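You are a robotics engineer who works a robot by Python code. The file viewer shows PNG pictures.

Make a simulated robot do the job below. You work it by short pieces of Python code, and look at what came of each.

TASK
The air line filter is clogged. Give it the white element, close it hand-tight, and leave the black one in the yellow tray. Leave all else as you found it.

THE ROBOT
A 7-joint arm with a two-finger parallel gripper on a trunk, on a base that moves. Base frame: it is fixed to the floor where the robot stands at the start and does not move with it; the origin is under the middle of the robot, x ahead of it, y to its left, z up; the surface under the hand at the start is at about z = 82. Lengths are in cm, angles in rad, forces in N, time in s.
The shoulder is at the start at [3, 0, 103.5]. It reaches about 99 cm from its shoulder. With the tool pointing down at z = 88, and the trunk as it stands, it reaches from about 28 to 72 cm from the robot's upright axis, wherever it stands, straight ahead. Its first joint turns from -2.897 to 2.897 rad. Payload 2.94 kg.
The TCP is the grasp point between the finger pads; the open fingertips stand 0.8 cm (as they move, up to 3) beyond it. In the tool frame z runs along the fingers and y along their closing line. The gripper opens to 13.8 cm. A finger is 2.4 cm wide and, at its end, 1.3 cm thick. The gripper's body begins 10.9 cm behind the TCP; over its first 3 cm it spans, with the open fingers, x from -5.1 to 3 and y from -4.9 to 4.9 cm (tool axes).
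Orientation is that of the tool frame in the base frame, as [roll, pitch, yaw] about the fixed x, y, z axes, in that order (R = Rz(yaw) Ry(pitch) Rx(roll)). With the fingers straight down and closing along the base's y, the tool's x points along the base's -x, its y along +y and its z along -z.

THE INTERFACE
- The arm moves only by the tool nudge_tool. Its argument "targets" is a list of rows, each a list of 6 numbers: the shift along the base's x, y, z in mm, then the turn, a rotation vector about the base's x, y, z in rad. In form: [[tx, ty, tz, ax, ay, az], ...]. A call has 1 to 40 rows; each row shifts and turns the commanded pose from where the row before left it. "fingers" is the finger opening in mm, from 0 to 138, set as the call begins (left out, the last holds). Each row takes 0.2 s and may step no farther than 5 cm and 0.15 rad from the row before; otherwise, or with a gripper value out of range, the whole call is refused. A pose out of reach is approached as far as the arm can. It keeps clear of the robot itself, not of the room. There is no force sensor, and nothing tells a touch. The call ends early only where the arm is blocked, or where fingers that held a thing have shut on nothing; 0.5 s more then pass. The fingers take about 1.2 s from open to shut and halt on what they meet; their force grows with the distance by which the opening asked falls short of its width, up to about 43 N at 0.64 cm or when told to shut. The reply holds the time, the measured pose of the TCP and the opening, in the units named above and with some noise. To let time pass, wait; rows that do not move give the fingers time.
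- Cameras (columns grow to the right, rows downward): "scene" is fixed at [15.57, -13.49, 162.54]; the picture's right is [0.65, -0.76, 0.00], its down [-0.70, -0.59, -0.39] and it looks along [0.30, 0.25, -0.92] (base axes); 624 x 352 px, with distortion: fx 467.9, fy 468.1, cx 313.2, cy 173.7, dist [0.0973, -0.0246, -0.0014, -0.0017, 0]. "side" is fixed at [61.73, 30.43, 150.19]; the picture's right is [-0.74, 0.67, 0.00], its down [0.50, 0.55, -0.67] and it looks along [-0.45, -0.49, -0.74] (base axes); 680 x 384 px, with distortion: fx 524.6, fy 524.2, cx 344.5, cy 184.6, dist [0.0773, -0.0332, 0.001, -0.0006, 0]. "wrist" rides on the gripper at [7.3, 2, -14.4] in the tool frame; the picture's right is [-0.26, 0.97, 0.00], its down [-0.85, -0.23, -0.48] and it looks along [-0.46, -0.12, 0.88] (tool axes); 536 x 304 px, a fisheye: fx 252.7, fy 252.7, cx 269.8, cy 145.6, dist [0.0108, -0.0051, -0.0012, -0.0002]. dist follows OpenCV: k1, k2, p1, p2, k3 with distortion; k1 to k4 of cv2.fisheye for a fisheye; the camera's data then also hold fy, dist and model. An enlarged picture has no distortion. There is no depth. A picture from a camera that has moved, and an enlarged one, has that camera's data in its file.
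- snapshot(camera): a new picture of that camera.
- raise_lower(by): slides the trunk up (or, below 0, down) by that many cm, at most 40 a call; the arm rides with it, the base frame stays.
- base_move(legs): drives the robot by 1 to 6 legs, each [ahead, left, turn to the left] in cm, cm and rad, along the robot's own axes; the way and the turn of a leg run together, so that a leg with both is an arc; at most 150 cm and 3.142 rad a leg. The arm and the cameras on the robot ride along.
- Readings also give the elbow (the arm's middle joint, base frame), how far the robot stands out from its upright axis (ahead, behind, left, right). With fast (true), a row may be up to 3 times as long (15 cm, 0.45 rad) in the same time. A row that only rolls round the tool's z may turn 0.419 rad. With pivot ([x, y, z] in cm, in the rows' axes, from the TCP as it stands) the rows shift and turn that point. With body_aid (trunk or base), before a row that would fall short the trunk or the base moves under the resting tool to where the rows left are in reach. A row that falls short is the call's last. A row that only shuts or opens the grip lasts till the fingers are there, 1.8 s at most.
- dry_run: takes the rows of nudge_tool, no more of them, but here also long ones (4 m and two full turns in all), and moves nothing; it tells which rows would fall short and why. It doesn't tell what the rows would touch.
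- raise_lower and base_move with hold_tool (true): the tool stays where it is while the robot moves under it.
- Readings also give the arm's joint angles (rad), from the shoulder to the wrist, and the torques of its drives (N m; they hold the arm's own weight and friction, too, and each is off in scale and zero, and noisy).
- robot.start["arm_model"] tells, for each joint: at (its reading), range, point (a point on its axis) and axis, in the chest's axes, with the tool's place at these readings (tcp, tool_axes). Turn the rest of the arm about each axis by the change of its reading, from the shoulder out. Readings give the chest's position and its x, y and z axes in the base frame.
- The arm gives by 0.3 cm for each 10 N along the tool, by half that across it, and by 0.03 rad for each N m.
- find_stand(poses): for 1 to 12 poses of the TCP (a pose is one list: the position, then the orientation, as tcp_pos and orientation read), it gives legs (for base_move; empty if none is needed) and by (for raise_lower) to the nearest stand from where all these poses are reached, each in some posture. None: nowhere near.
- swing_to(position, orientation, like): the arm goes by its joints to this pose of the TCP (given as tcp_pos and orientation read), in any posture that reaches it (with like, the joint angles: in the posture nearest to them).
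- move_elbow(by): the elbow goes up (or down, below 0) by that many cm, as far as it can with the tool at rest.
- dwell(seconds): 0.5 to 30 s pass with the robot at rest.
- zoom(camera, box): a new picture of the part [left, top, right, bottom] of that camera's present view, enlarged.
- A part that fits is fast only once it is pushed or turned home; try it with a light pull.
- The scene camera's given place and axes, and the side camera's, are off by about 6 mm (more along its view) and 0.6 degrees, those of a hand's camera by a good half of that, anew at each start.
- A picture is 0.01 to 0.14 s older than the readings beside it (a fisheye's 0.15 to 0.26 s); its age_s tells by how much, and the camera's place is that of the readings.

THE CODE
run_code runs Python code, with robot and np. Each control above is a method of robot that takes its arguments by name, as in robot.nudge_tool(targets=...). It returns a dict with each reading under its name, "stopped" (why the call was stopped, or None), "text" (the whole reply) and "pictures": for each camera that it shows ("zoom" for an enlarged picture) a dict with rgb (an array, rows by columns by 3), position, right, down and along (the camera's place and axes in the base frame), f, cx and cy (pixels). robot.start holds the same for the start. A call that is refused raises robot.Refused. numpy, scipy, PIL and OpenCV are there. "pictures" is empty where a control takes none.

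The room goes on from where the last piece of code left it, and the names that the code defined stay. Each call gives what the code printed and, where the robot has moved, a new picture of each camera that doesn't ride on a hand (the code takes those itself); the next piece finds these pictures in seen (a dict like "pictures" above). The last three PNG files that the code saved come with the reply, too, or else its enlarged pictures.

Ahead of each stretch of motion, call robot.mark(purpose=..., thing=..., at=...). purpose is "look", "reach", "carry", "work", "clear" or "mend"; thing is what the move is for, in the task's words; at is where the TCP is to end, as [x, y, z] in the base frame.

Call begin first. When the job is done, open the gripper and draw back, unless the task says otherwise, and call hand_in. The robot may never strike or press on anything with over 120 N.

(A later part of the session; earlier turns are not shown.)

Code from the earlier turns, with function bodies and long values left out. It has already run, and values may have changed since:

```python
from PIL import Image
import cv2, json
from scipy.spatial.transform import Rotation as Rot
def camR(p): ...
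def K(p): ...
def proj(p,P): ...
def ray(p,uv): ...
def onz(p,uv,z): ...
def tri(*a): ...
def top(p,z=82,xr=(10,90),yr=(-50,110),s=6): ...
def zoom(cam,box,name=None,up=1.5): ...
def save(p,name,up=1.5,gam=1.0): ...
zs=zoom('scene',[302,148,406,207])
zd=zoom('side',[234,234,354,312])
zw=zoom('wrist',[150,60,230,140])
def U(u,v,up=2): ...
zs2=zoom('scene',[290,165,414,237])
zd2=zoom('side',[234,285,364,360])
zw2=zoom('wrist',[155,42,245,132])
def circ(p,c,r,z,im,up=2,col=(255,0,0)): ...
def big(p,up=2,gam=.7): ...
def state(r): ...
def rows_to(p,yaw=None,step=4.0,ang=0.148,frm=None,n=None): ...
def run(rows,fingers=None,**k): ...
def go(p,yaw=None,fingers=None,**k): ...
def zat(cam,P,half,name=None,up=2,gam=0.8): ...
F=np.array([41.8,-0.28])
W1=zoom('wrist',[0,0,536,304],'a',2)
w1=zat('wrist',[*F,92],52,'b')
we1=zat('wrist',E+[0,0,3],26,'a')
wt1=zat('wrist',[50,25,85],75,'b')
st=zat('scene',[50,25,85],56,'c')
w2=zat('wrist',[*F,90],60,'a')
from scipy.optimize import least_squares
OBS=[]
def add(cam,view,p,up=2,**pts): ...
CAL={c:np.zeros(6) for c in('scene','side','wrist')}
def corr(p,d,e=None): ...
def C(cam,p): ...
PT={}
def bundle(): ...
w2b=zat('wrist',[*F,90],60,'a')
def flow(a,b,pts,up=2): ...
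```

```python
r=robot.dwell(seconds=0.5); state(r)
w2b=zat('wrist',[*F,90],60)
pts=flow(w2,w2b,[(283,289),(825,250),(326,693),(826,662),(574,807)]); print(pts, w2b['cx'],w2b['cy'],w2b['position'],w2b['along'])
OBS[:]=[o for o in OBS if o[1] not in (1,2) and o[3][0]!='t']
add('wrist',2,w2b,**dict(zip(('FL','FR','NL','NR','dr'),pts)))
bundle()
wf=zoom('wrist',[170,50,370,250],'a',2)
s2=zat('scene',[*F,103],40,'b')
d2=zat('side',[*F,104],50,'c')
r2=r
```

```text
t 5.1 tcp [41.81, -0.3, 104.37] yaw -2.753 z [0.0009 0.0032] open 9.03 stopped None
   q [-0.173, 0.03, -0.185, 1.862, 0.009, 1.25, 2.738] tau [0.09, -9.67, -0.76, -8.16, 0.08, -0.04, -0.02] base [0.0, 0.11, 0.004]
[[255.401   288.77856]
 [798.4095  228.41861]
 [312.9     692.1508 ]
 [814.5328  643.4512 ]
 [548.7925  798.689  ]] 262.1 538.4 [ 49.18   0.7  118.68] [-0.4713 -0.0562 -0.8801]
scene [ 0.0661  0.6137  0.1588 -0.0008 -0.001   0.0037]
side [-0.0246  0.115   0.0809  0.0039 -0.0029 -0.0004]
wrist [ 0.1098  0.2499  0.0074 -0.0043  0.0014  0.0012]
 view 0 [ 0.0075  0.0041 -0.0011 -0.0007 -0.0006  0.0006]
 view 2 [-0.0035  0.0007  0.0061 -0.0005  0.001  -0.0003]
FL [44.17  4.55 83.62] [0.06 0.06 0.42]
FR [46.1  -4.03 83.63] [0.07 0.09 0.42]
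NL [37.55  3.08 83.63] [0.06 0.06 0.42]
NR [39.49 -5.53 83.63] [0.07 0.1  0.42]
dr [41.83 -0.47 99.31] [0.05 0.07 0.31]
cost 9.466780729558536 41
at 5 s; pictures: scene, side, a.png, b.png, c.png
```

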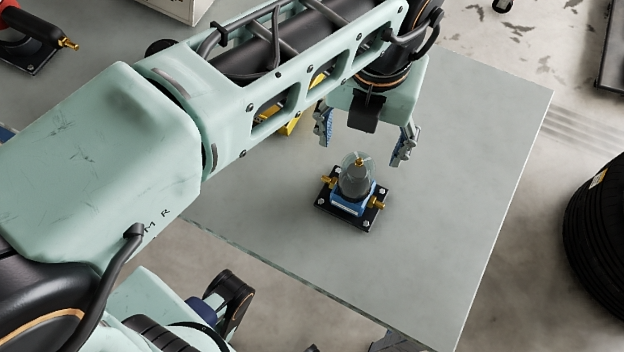

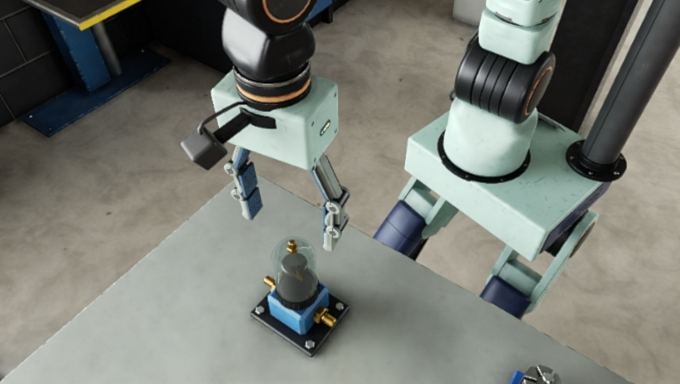

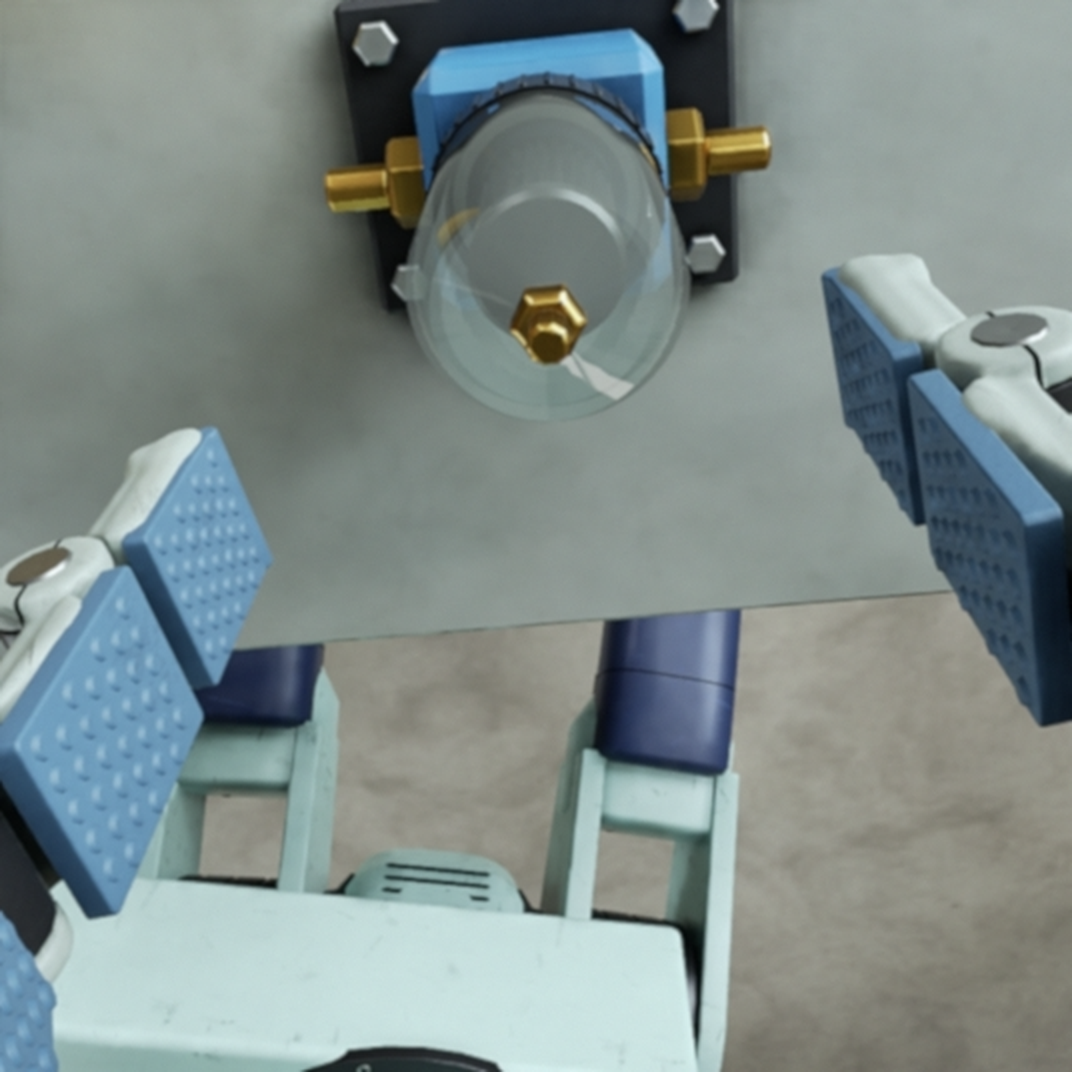

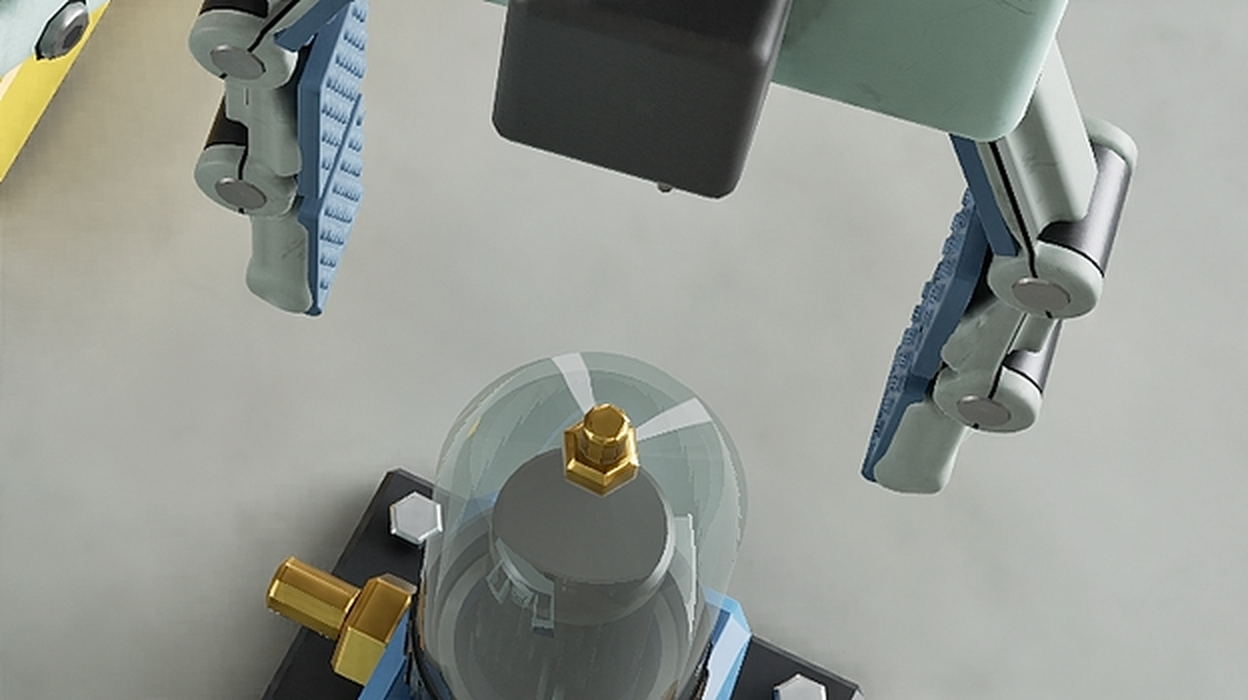

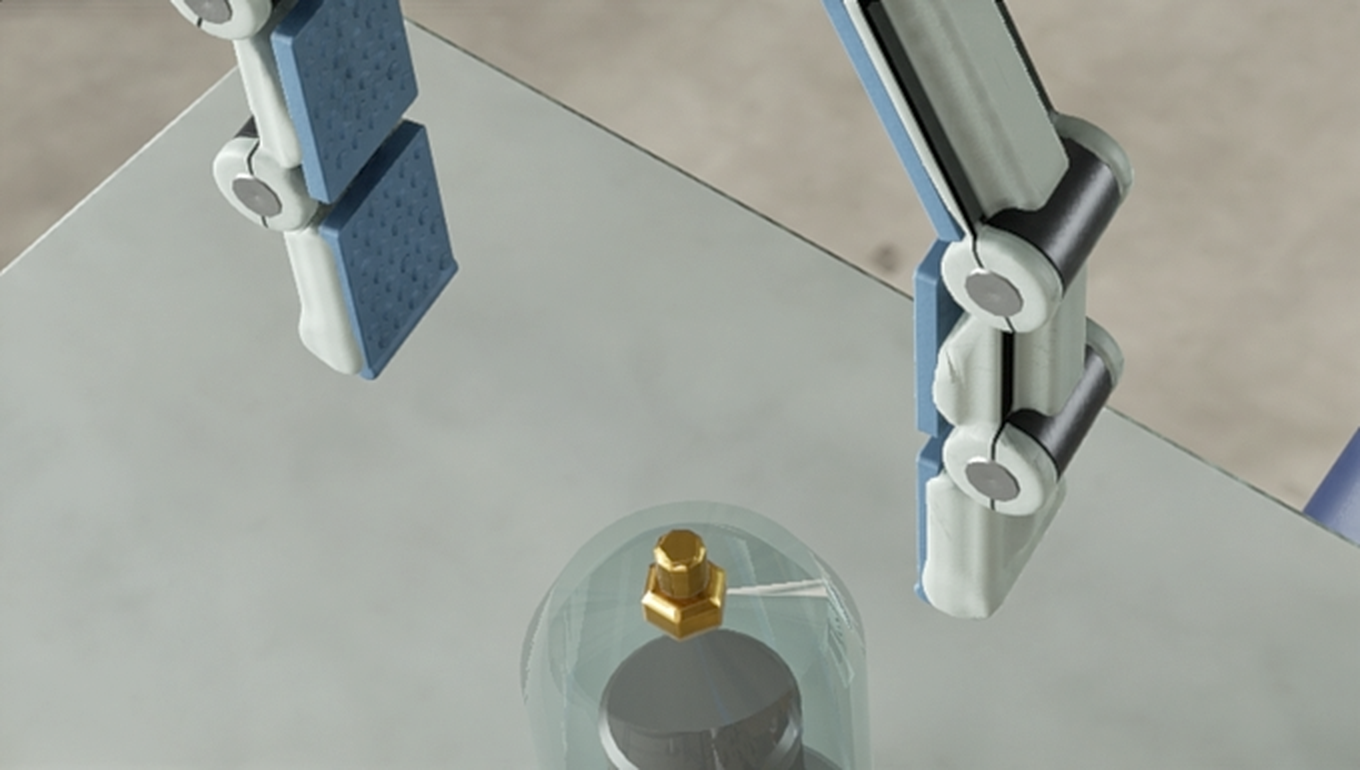

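```python
TOBS=[]
def tadd(cam,view,p,r,lst):
    for n,sx,sy,uv in lst: TOBS.append((cam,view,p,n,sx,sy,np.array(U(*uv)),np.array(r['tcp_pos']),Rot.from_euler('xyz',r['orientation']).as_matrix()))
tadd('wrist',2,wf,r2,[(2,1,-1,(213,428)),(2,-1,-1,(272,560)),(2,1,1,(822,276)),(2,-1,1,(842,420)),(0,1,-1,(38,566)),(0,1,1,(1009,329))])
tadd('side',None,d2,r2,[(2,1,1,(372,379)),(2,-1,1,(458,267)),(2,1,-1,(916,593)),(0,1,1,(256,196)),(0,1,-1,(992,481)),(1,1,-1,(994,294))])
tadd('scene',None,s2,r2,[(2,-1,-1,(320,314)),(2,-1,1,(864,476)),(0,-1,-1,(240,192)),(1,-1,-1,(236,62)),(0,-1,1,(983,410)),(1,-1,1,(1041,295))])
VE={}
def bundle():
    names=sorted({o[3] for o in OBS}); views=sorted({o[1] for o in OBS if o[1] is not None}); cams=['scene','side','wrist']
    P0=[tri(*[(o[2],o[4]) for o in OBS if o[3]==n])[0] for n in names]
    x0=np.r_[np.zeros(18+6*len(views)),np.ravel(P0),1.2,5.5,-.5,1.2,5.5,-3.5,1.2,4.5,2.2]; k=18+6*len(views)
    def f(x):
        P=dict(zip(names,x[k:-9].reshape(-1,3))); T=x[-9:].reshape(3,3); res=[]
        def cc(cam,v,p):
            i=cams.index(cam); e=None if v is None else x[18+6*views.index(v):][:6]
            return corr(p,x[6*i:6*i+6],e)
        for cam,v,p,n,uv in OBS: res+=list((proj(cc(cam,v,p),P[n])[0]-uv)/(2.0 if n[0]=='t' else 0.8))
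        for cam,v,p,n,sx,sy,uv,t,R in TOBS: res+=list((proj(cc(cam,v,p),t+R@(T[n]*[sx,sy,1]))[0]-uv)/(2.5 if n==2 else 1.2))
        res.append((T[2,1]-4.515)/.06)
        for i,s in enumerate((1,1,.55)): res+=list(x[6*i:6*i+6]/(s*np.array([.35,.35,.6,.007,.007,.007])))
        for j in range(len(views)): res+=list(x[18+6*j:][:6]/np.array([.04,.04,.04,.002,.002,.002]))
        B=np.array([P[n] for n in('NL','NR','FL','FR')])
        res+=list((B[:,2]-B[:,2].mean())/.01); res+=list((B.mean(0)-P['dr'])[:2]/.02)
        return np.array(res)
    s=least_squares(f,x0); sd=np.sqrt(np.diag(np.linalg.inv(s.jac.T@s.jac)))
    for i,c in enumerate(cams): CAL[c]=s.x[6*i:6*i+6]; print(c,np.round(CAL[c],4))
    for j,v in enumerate(views): VE[v]=s.x[18+6*j:][:6]; print(' view',v,np.round(VE[v],4))
    for j,n in enumerate(names): PT[n]=s.x[k+3*j:][:3]; print(n,np.round(PT[n],2),np.round(sd[k+3*j:][:3],2))
    print('tool pts',np.round(s.x[-9:],2)); print('cost',s.cost,len(s.fun)-len(x0))
bundle()
print('plate bottom',tri((C('side',zd2),U(1199,240)),(C('wrist',zw2),U(731,162)),(C('scene',zs2),U(250,395))))
print('elem top',tri((C('scene',zs),U(660,276)),(C('side',zd),U(682,290)),(C('wrist',zw),U(462,668))))
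F=PT['dr'][:2].copy()
for n,p in zip('abc',(C('scene',zs),C('side',zd),C('wrist',w2b))):
    im=big(p)
    circ(p,F,2.85,89.7,im); circ(p,F,2.75,96.2,im,col=(0,0,255)); circ(p,F,1.65,94.6,im,col=(0,255,0)); circ(p,F,2.85,88.1,im,col=(255,255,0))
    Image.fromarray(im).save(n+'.png')
```

```text
scene [ 2.034e-01  7.757e-01 -1.270e-01 -1.600e-03 -3.000e-04  5.400e-03]
side [ 0.0039  0.1881 -0.1478  0.0031 -0.0011  0.0009]
wrist [ 0.2036  0.1561 -0.0954 -0.0026  0.0016  0.0033]
 view 0 [ 0.0155 -0.0167  0.0066  0.0001  0.0004  0.0011]
 view 2 [ 0.0165 -0.0189 -0.0021 -0.0008  0.0001 -0.0002]
FL [44.23  4.47 83.4 ] [0.03 0.04 0.36]
FR [46.19 -4.15 83.4 ] [0.04 0.04 0.37]
NL [37.58  2.98 83.41] [0.04 0.03 0.36]
NR [39.54 -5.69 83.4 ] [0.03 0.04 0.37]
dr [41.88 -0.58 99.14] [0.02 0.02 0.28]
tool pts [ 1.33  5.89 -1.69  1.37  6.01 -5.77  1.18  4.54  1.95]
cost 13.740610083181775 69
plate bottom (array([36.3689558 ,  3.71590604, 82.25261396]), [0.02, 0.03, 0.02])
elem top (array([41.86435263, -0.56094048, 94.55527927]), [0.05, 0.04, 0.07])
at 5 s; pictures: a.png, b.png, c.png
```

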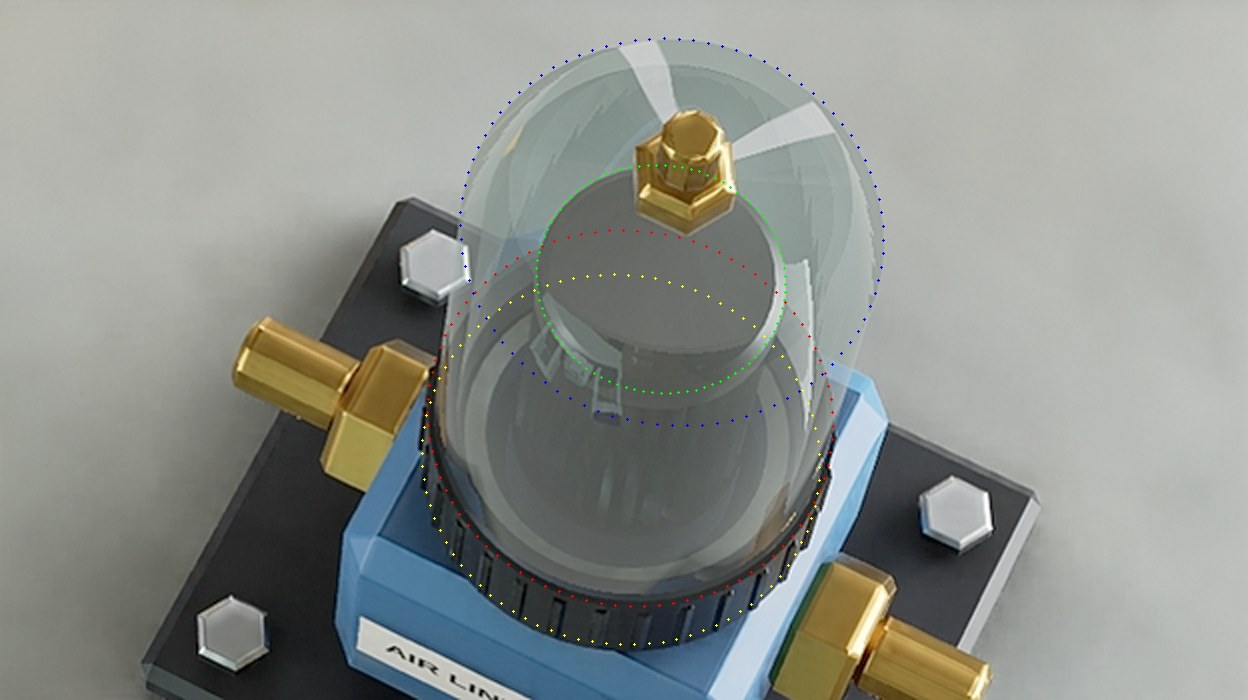

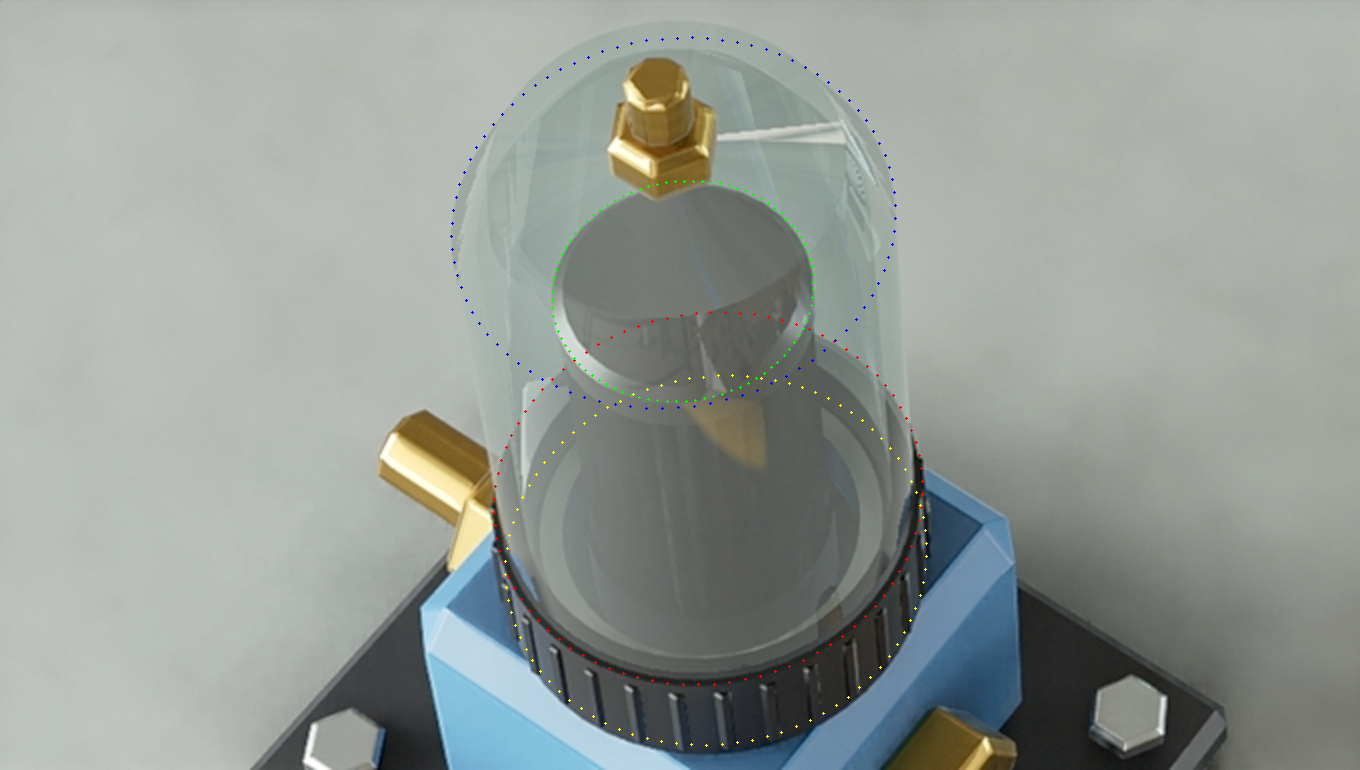

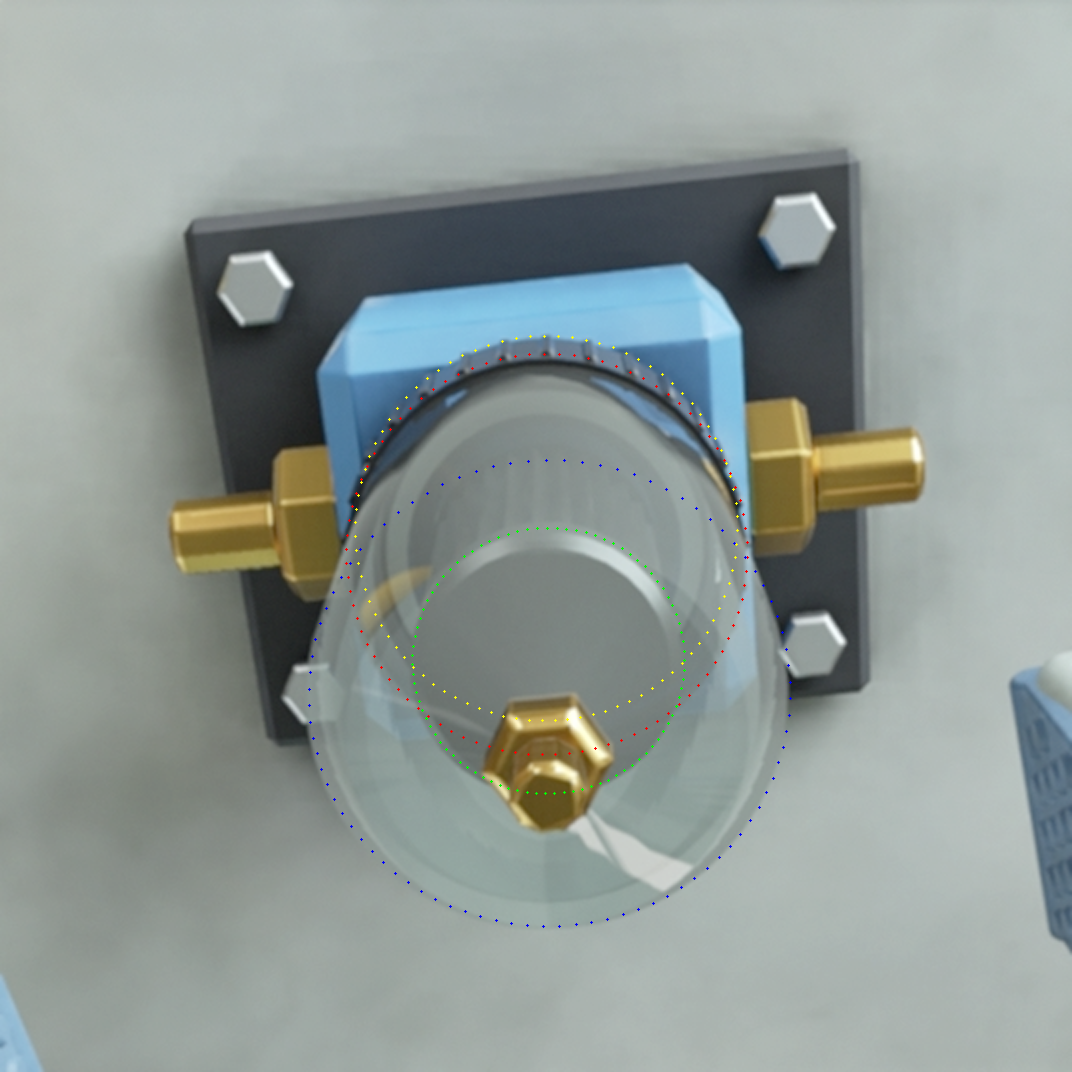

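```python
Z=[[0,0,0,0,0,0]]
robot.mark(purpose='reach',thing='air line filter bowl',at=[41.88,-0.58,92.8])
rows=[list(x) for x in rows_to([41.79,-0.56,92.9],step=2.5)]
rows[0][3]=-0.002
r=run(rows+Z,fingers=75)
d3=zat('side',[*F,93],45,'b'); w3=zat('wrist',[*F,93],80,'a')
```

```text
t 6.7 tcp [41.8, -0.49, 92.77] yaw -2.753 z [ 0.0004 -0.0037] open 7.5 stopped None
   q [-0.162, 0.157, -0.187, 2.068, 0.031, 0.918, 2.71] tau [-0.02, -11.06, -0.9, -7.06, 0.06, -0.15, 0.02] base [0.0, 0.11, 0.004]
   cmd [41.79 -0.56 92.9 ] -2.75
at 7 s; pictures: scene, side, b.png, a.png
```

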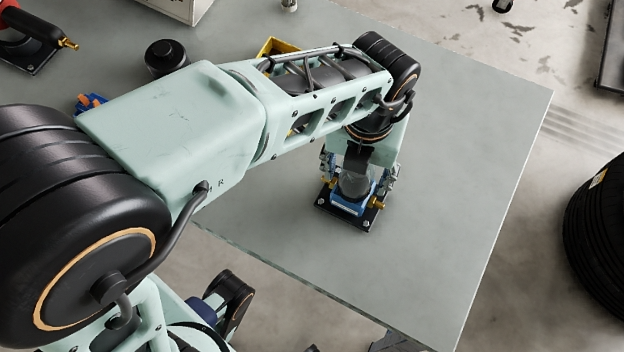

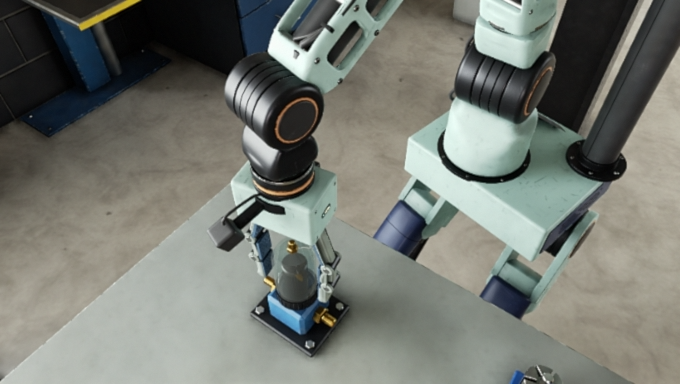

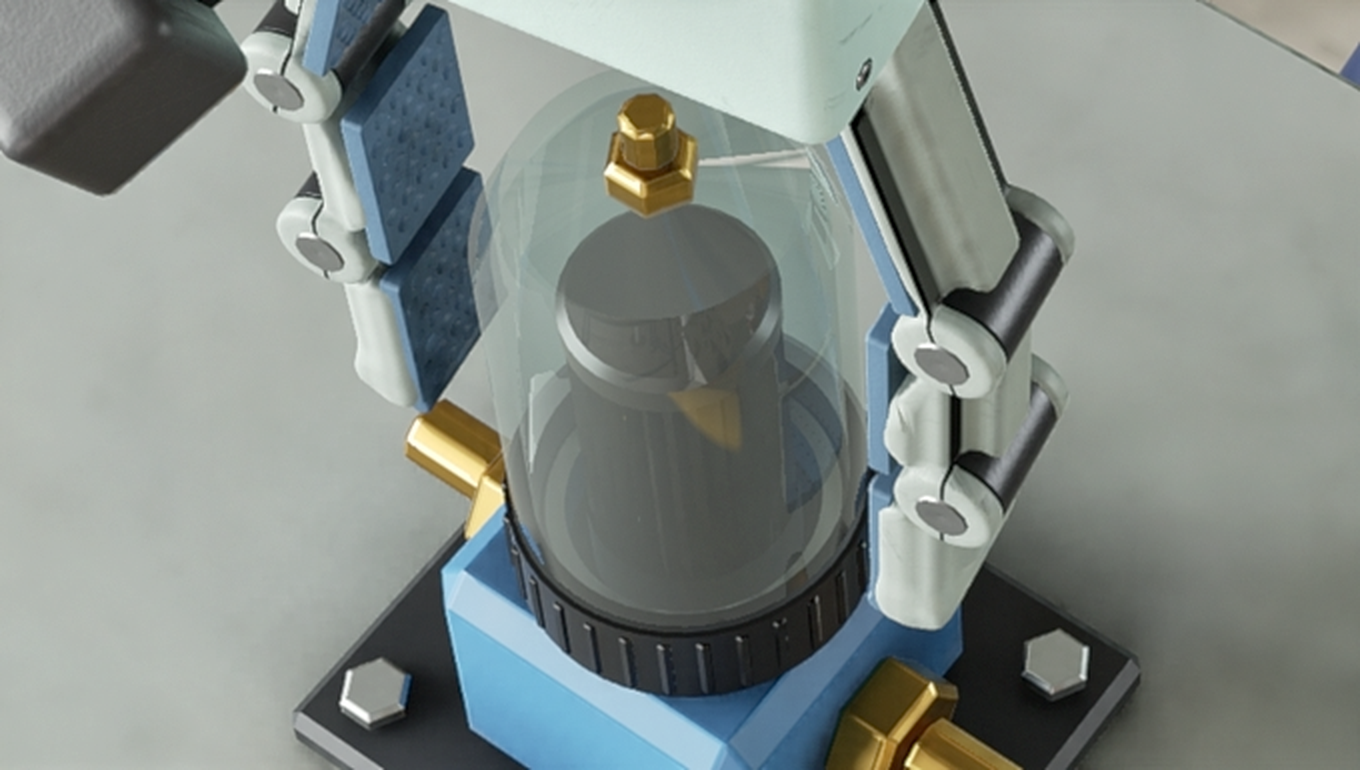

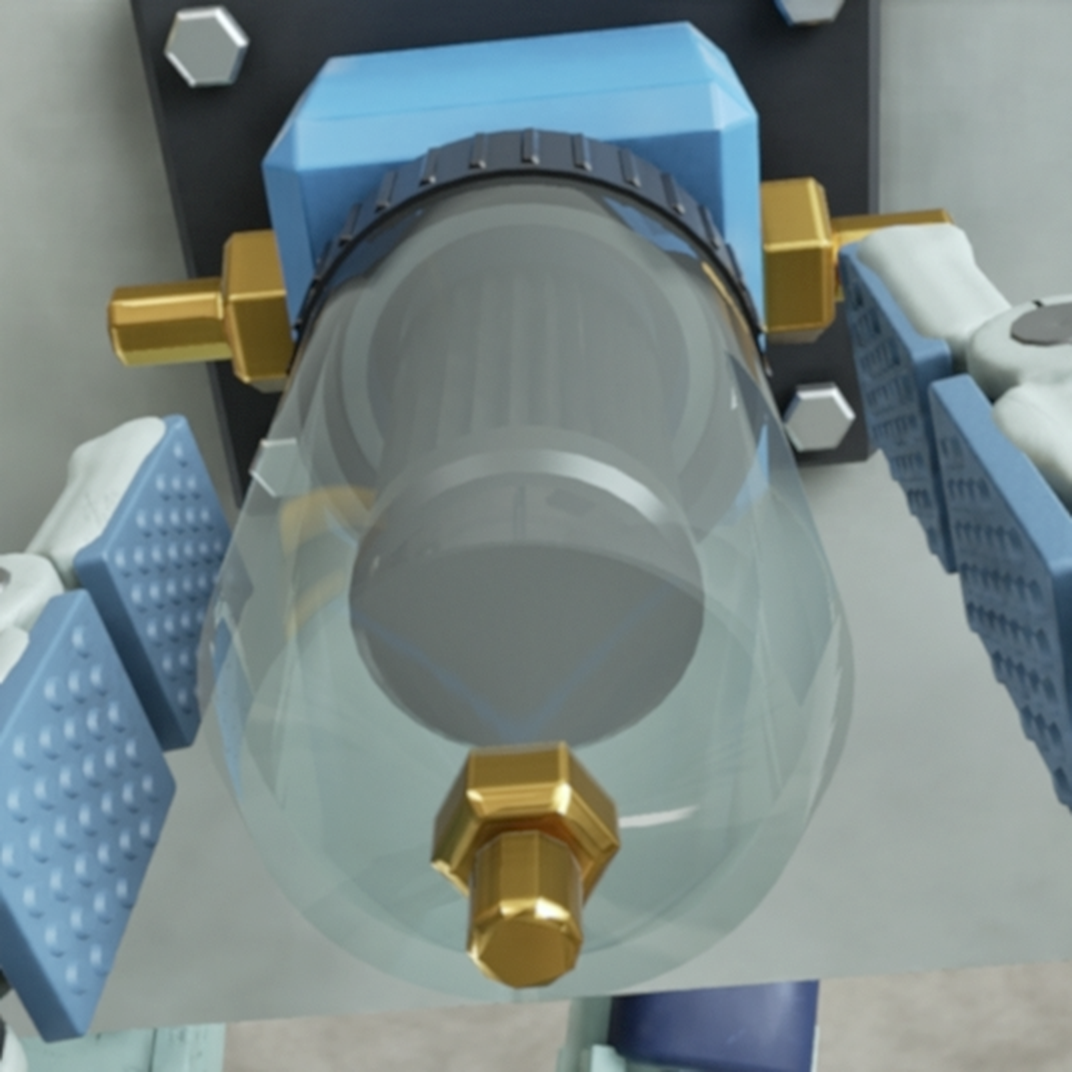

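```python
se=zoom('scene',[240,0,340,30],'c',2)
print(onz(C('wrist',w3),U(525,950),PT['dr'][2]), onz(C('wrist',w3),U(206,47),PT['FL'][2]),PT['FL'],onz(C('wrist',w3),U(820,418),PT['NR'][2]),PT['NR'])
robot.mark(purpose='work',thing='air line filter bowl',at=[41.88,-0.58,92.8])
r=run([[0.6,-0.6,0,0.002,0,0]]+Z*4,fingers=0)
d4=zat('side',[*F,93],45,'b'); w4=zat('wrist',[*F,93],80,'a'); r4=r
```

```text
[41.80866544 -0.66774014 99.14350889] [44.25077936  4.42575739 83.40105764] [44.23156147  4.47400571 83.40105764] [39.56245749 -5.80020239 83.40401335] [39.54462606 -5.69019236 83.40401335]
t 7.7 tcp [41.85, -0.49, 92.8] yaw -2.751 z [-0.0041  0.0022] open 5.63 stopped None
   q [-0.157, 0.161, -0.187, 2.061, 0.04, 0.925, 2.698] tau [1.13, -10.49, -1.93, -8.09, -0.32, -0.37, -0.02] base [0.0, 0.11, 0.004]
   cmd [41.85 -0.62 92.9 ] -2.75
at 8 s; pictures: scene, side, c.png, b.png, a.png
```

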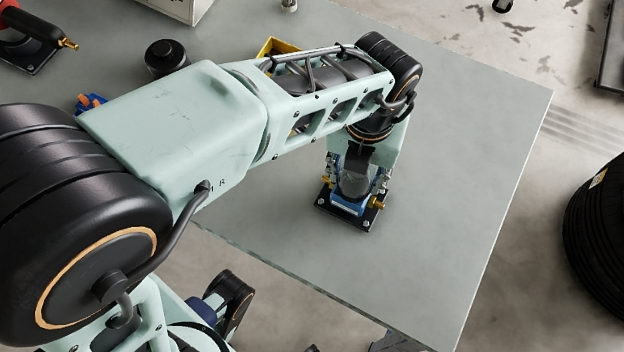

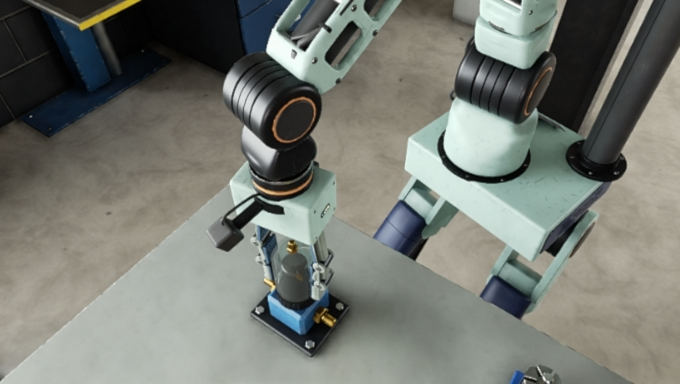

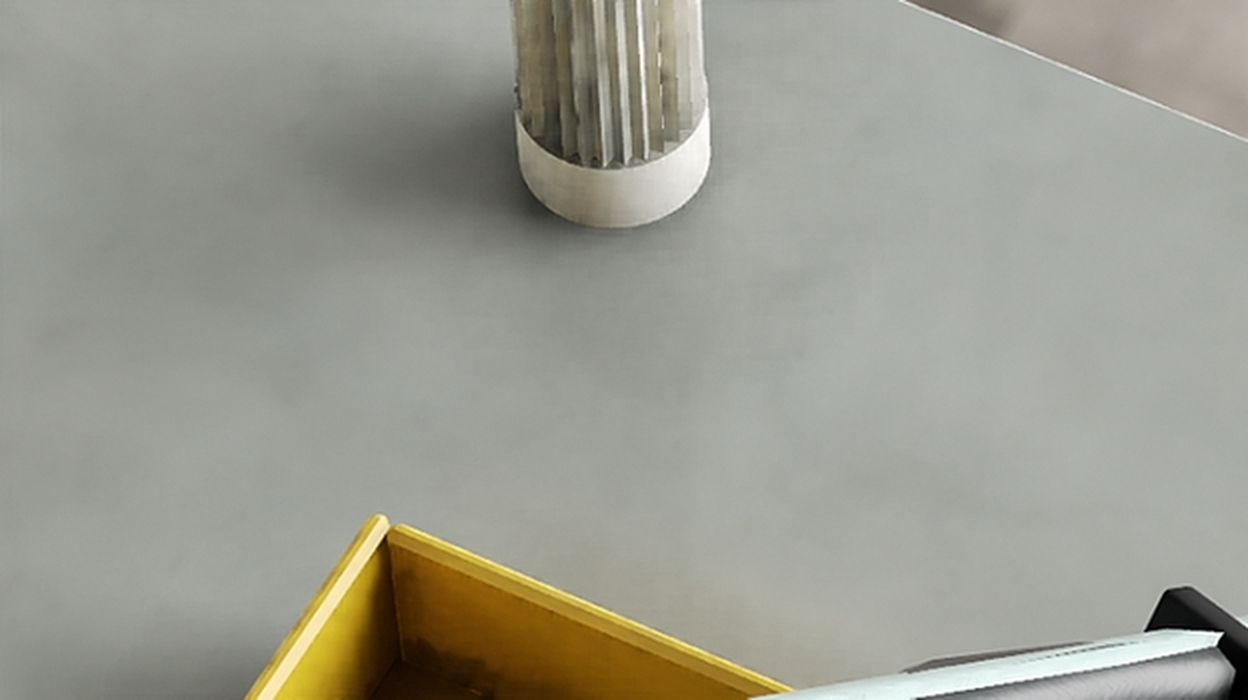

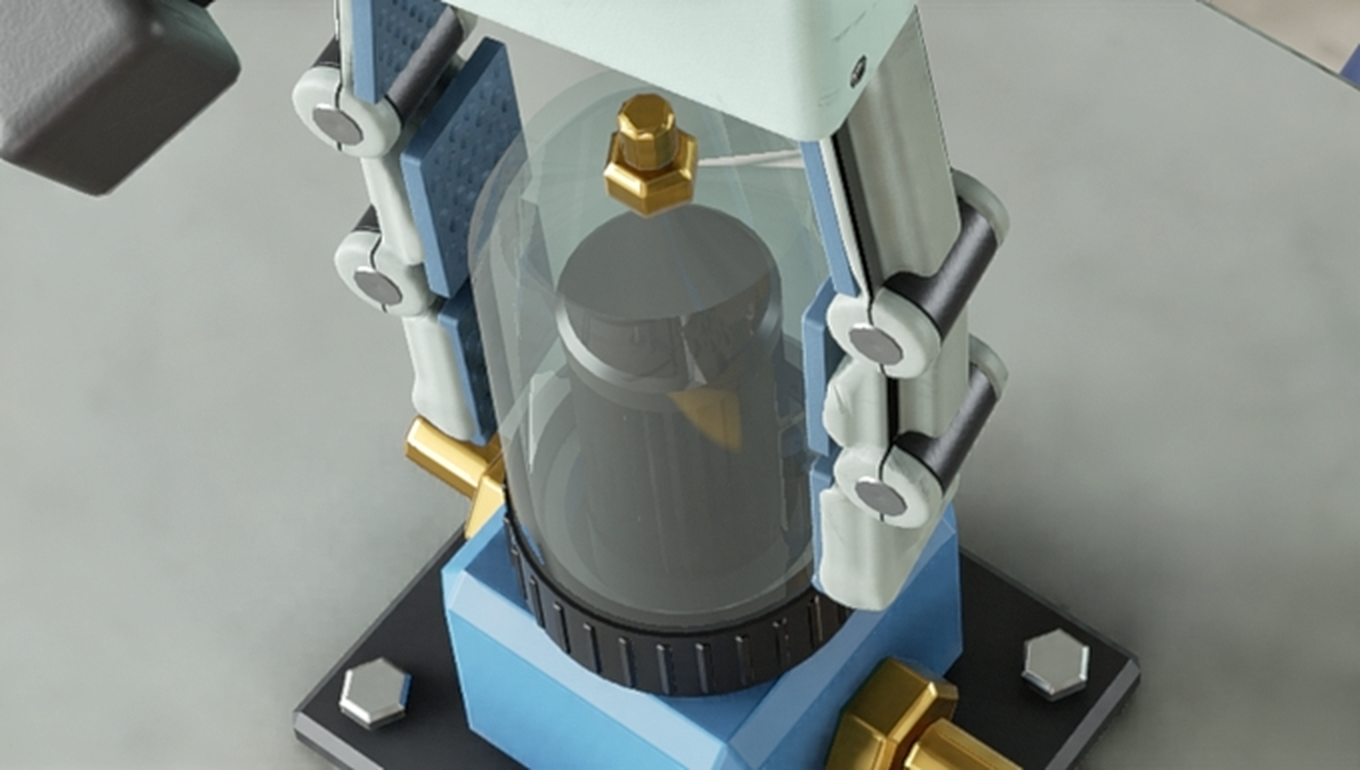

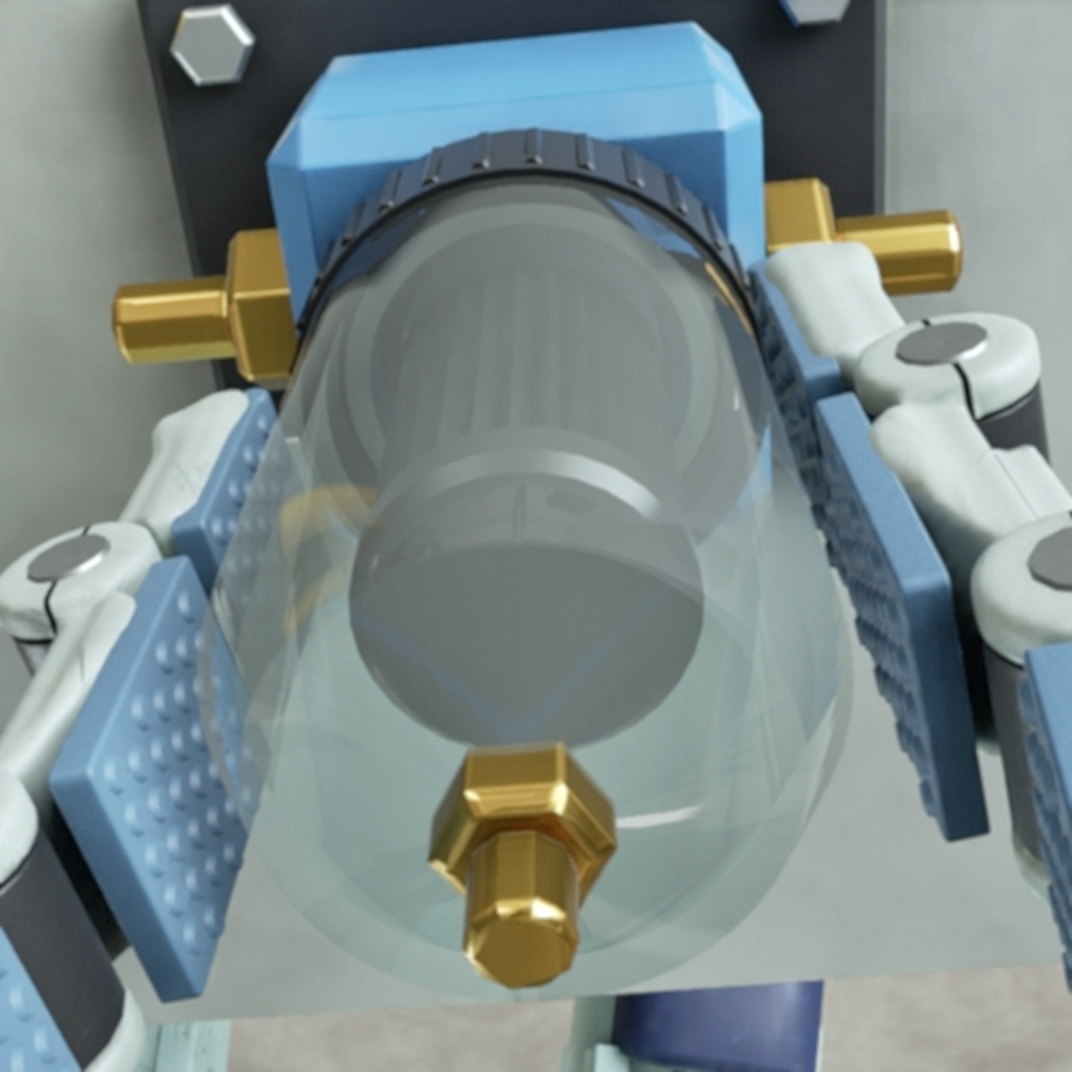

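```python
robot.mark(purpose='work',thing='air line filter bowl (unscrew)',at=[41.88,-0.58,92.9])
angs=[0.07,0.1]+[0.148]*13
rows=[[0,0,a*3/(2*np.pi),0,0,a] for a in angs]; rows[0][1]=0.5
r=run(rows+Z)
d5=zat('side',[*F,93],45,'b'); w5=zat('wrist',[*F,93],80,'a'); r5=r
```

```text
t 11.1 tcp [41.72, -0.42, 92.93] yaw -0.656 z [-0.0008 -0.0027] open 5.63 stopped None
   q [0.017, 0.154, 0.007, 2.066, -0.003, 0.923, 0.648] tau [1.42, -12.01, -1.37, -8.78, -0.48, -0.53, -0.05] base [0.0, 0.11, 0.004]
   cmd [41.85 -0.57 93.  ] -0.656
at 11 s; pictures: scene, side, b.png, a.png
```

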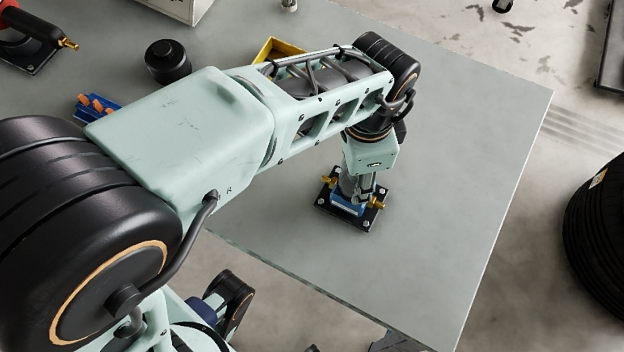

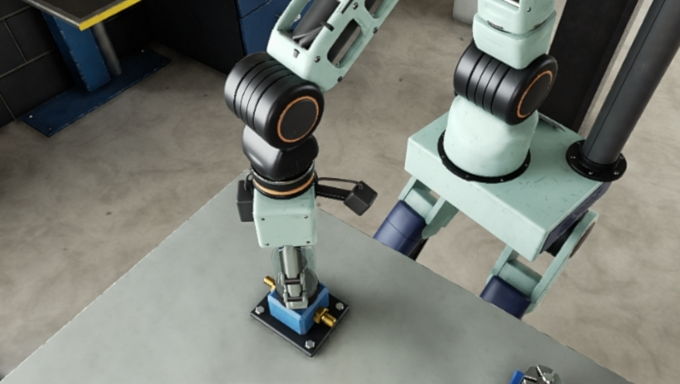

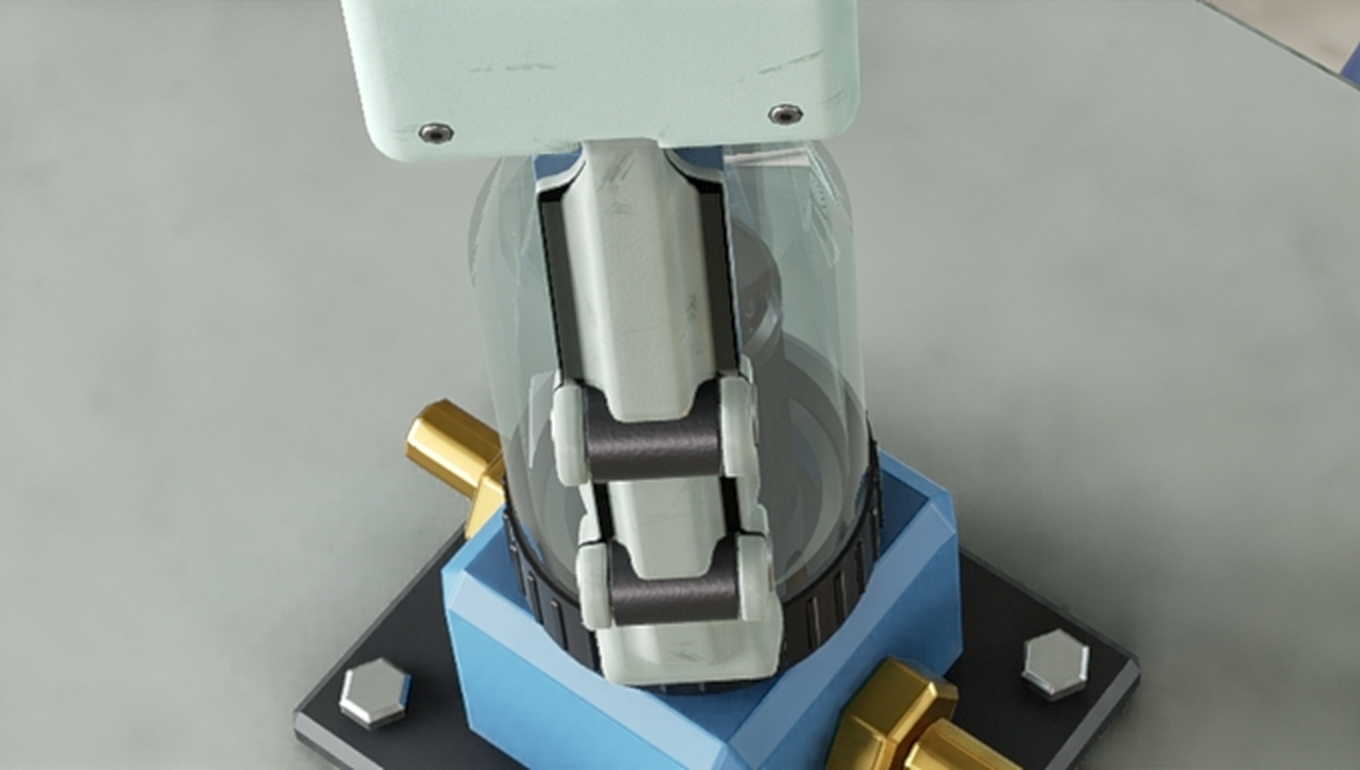

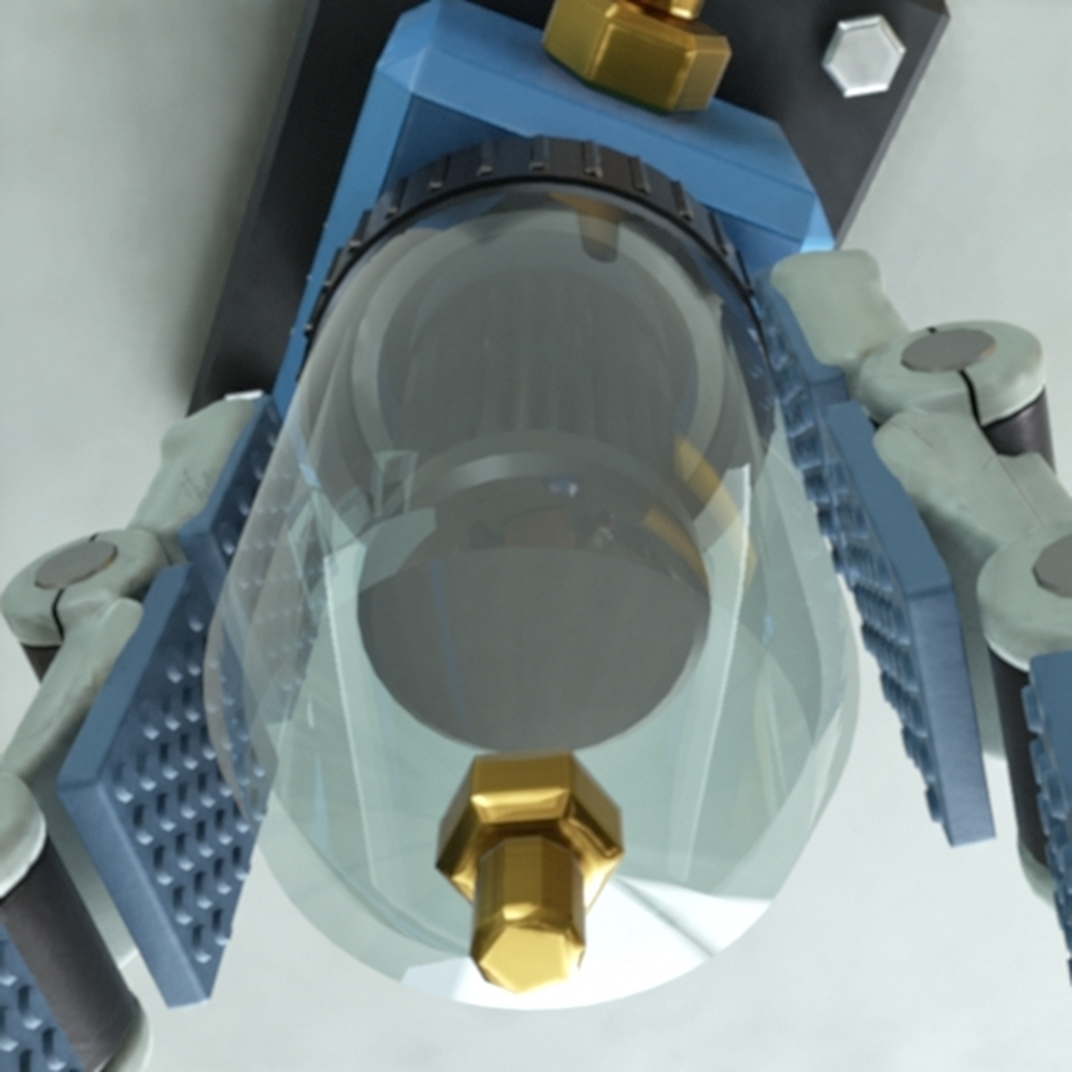

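```python
def crop(p,b,up=6): return cv2.resize((255*(p['rgb'][b[1]:b[3],b[0]:b[2]]/255.)**.7).astype(np.uint8),None,fx=up,fy=up,interpolation=cv2.INTER_CUBIC)
b=(240,240,450,360)
Image.fromarray(np.vstack([crop(d4,b,5),crop(d5,b,5)])).save('a.png')
def unwrap(p,c,r,zr,ar,nz=240,na=600):
    zs_=np.linspace(zr[1],zr[0],nz); a=np.linspace(*ar,na); A,Zz=np.meshgrid(a,zs_)
    uv=proj(p,np.c_[c[0]+r*np.cos(A.ravel()),c[1]+r*np.sin(A.ravel()),Zz.ravel()]).reshape(nz,na,2).astype(np.float32)
    return cv2.remap(p['rgb'],uv[...,0],uv[...,1],cv2.INTER_CUBIC),zs_
aD=np.arctan2(30.43-F[1],61.73-F[0])
ims=[]
for p in (d4,d5):
    im,zz=unwrap(C('side',p),F,2.85,(87,91),(aD-1.3,aD+1.3),400,1000); ims.append(im)
    for sl in (slice(130,230),slice(720,790)):
        g=im[:,sl].astype(float).mean((1,2)); g=np.convolve(g,np.ones(7)/7,'same'); i=60+np.argmin(np.diff(g)[60:200]); print(round(zz[i],3),end=' ')
    print()
save(np.vstack(ims),'b',1,.7)
```

```text
89.897 89.296 
89.957 89.957
at 11 s; pictures: a.png, b.png
```

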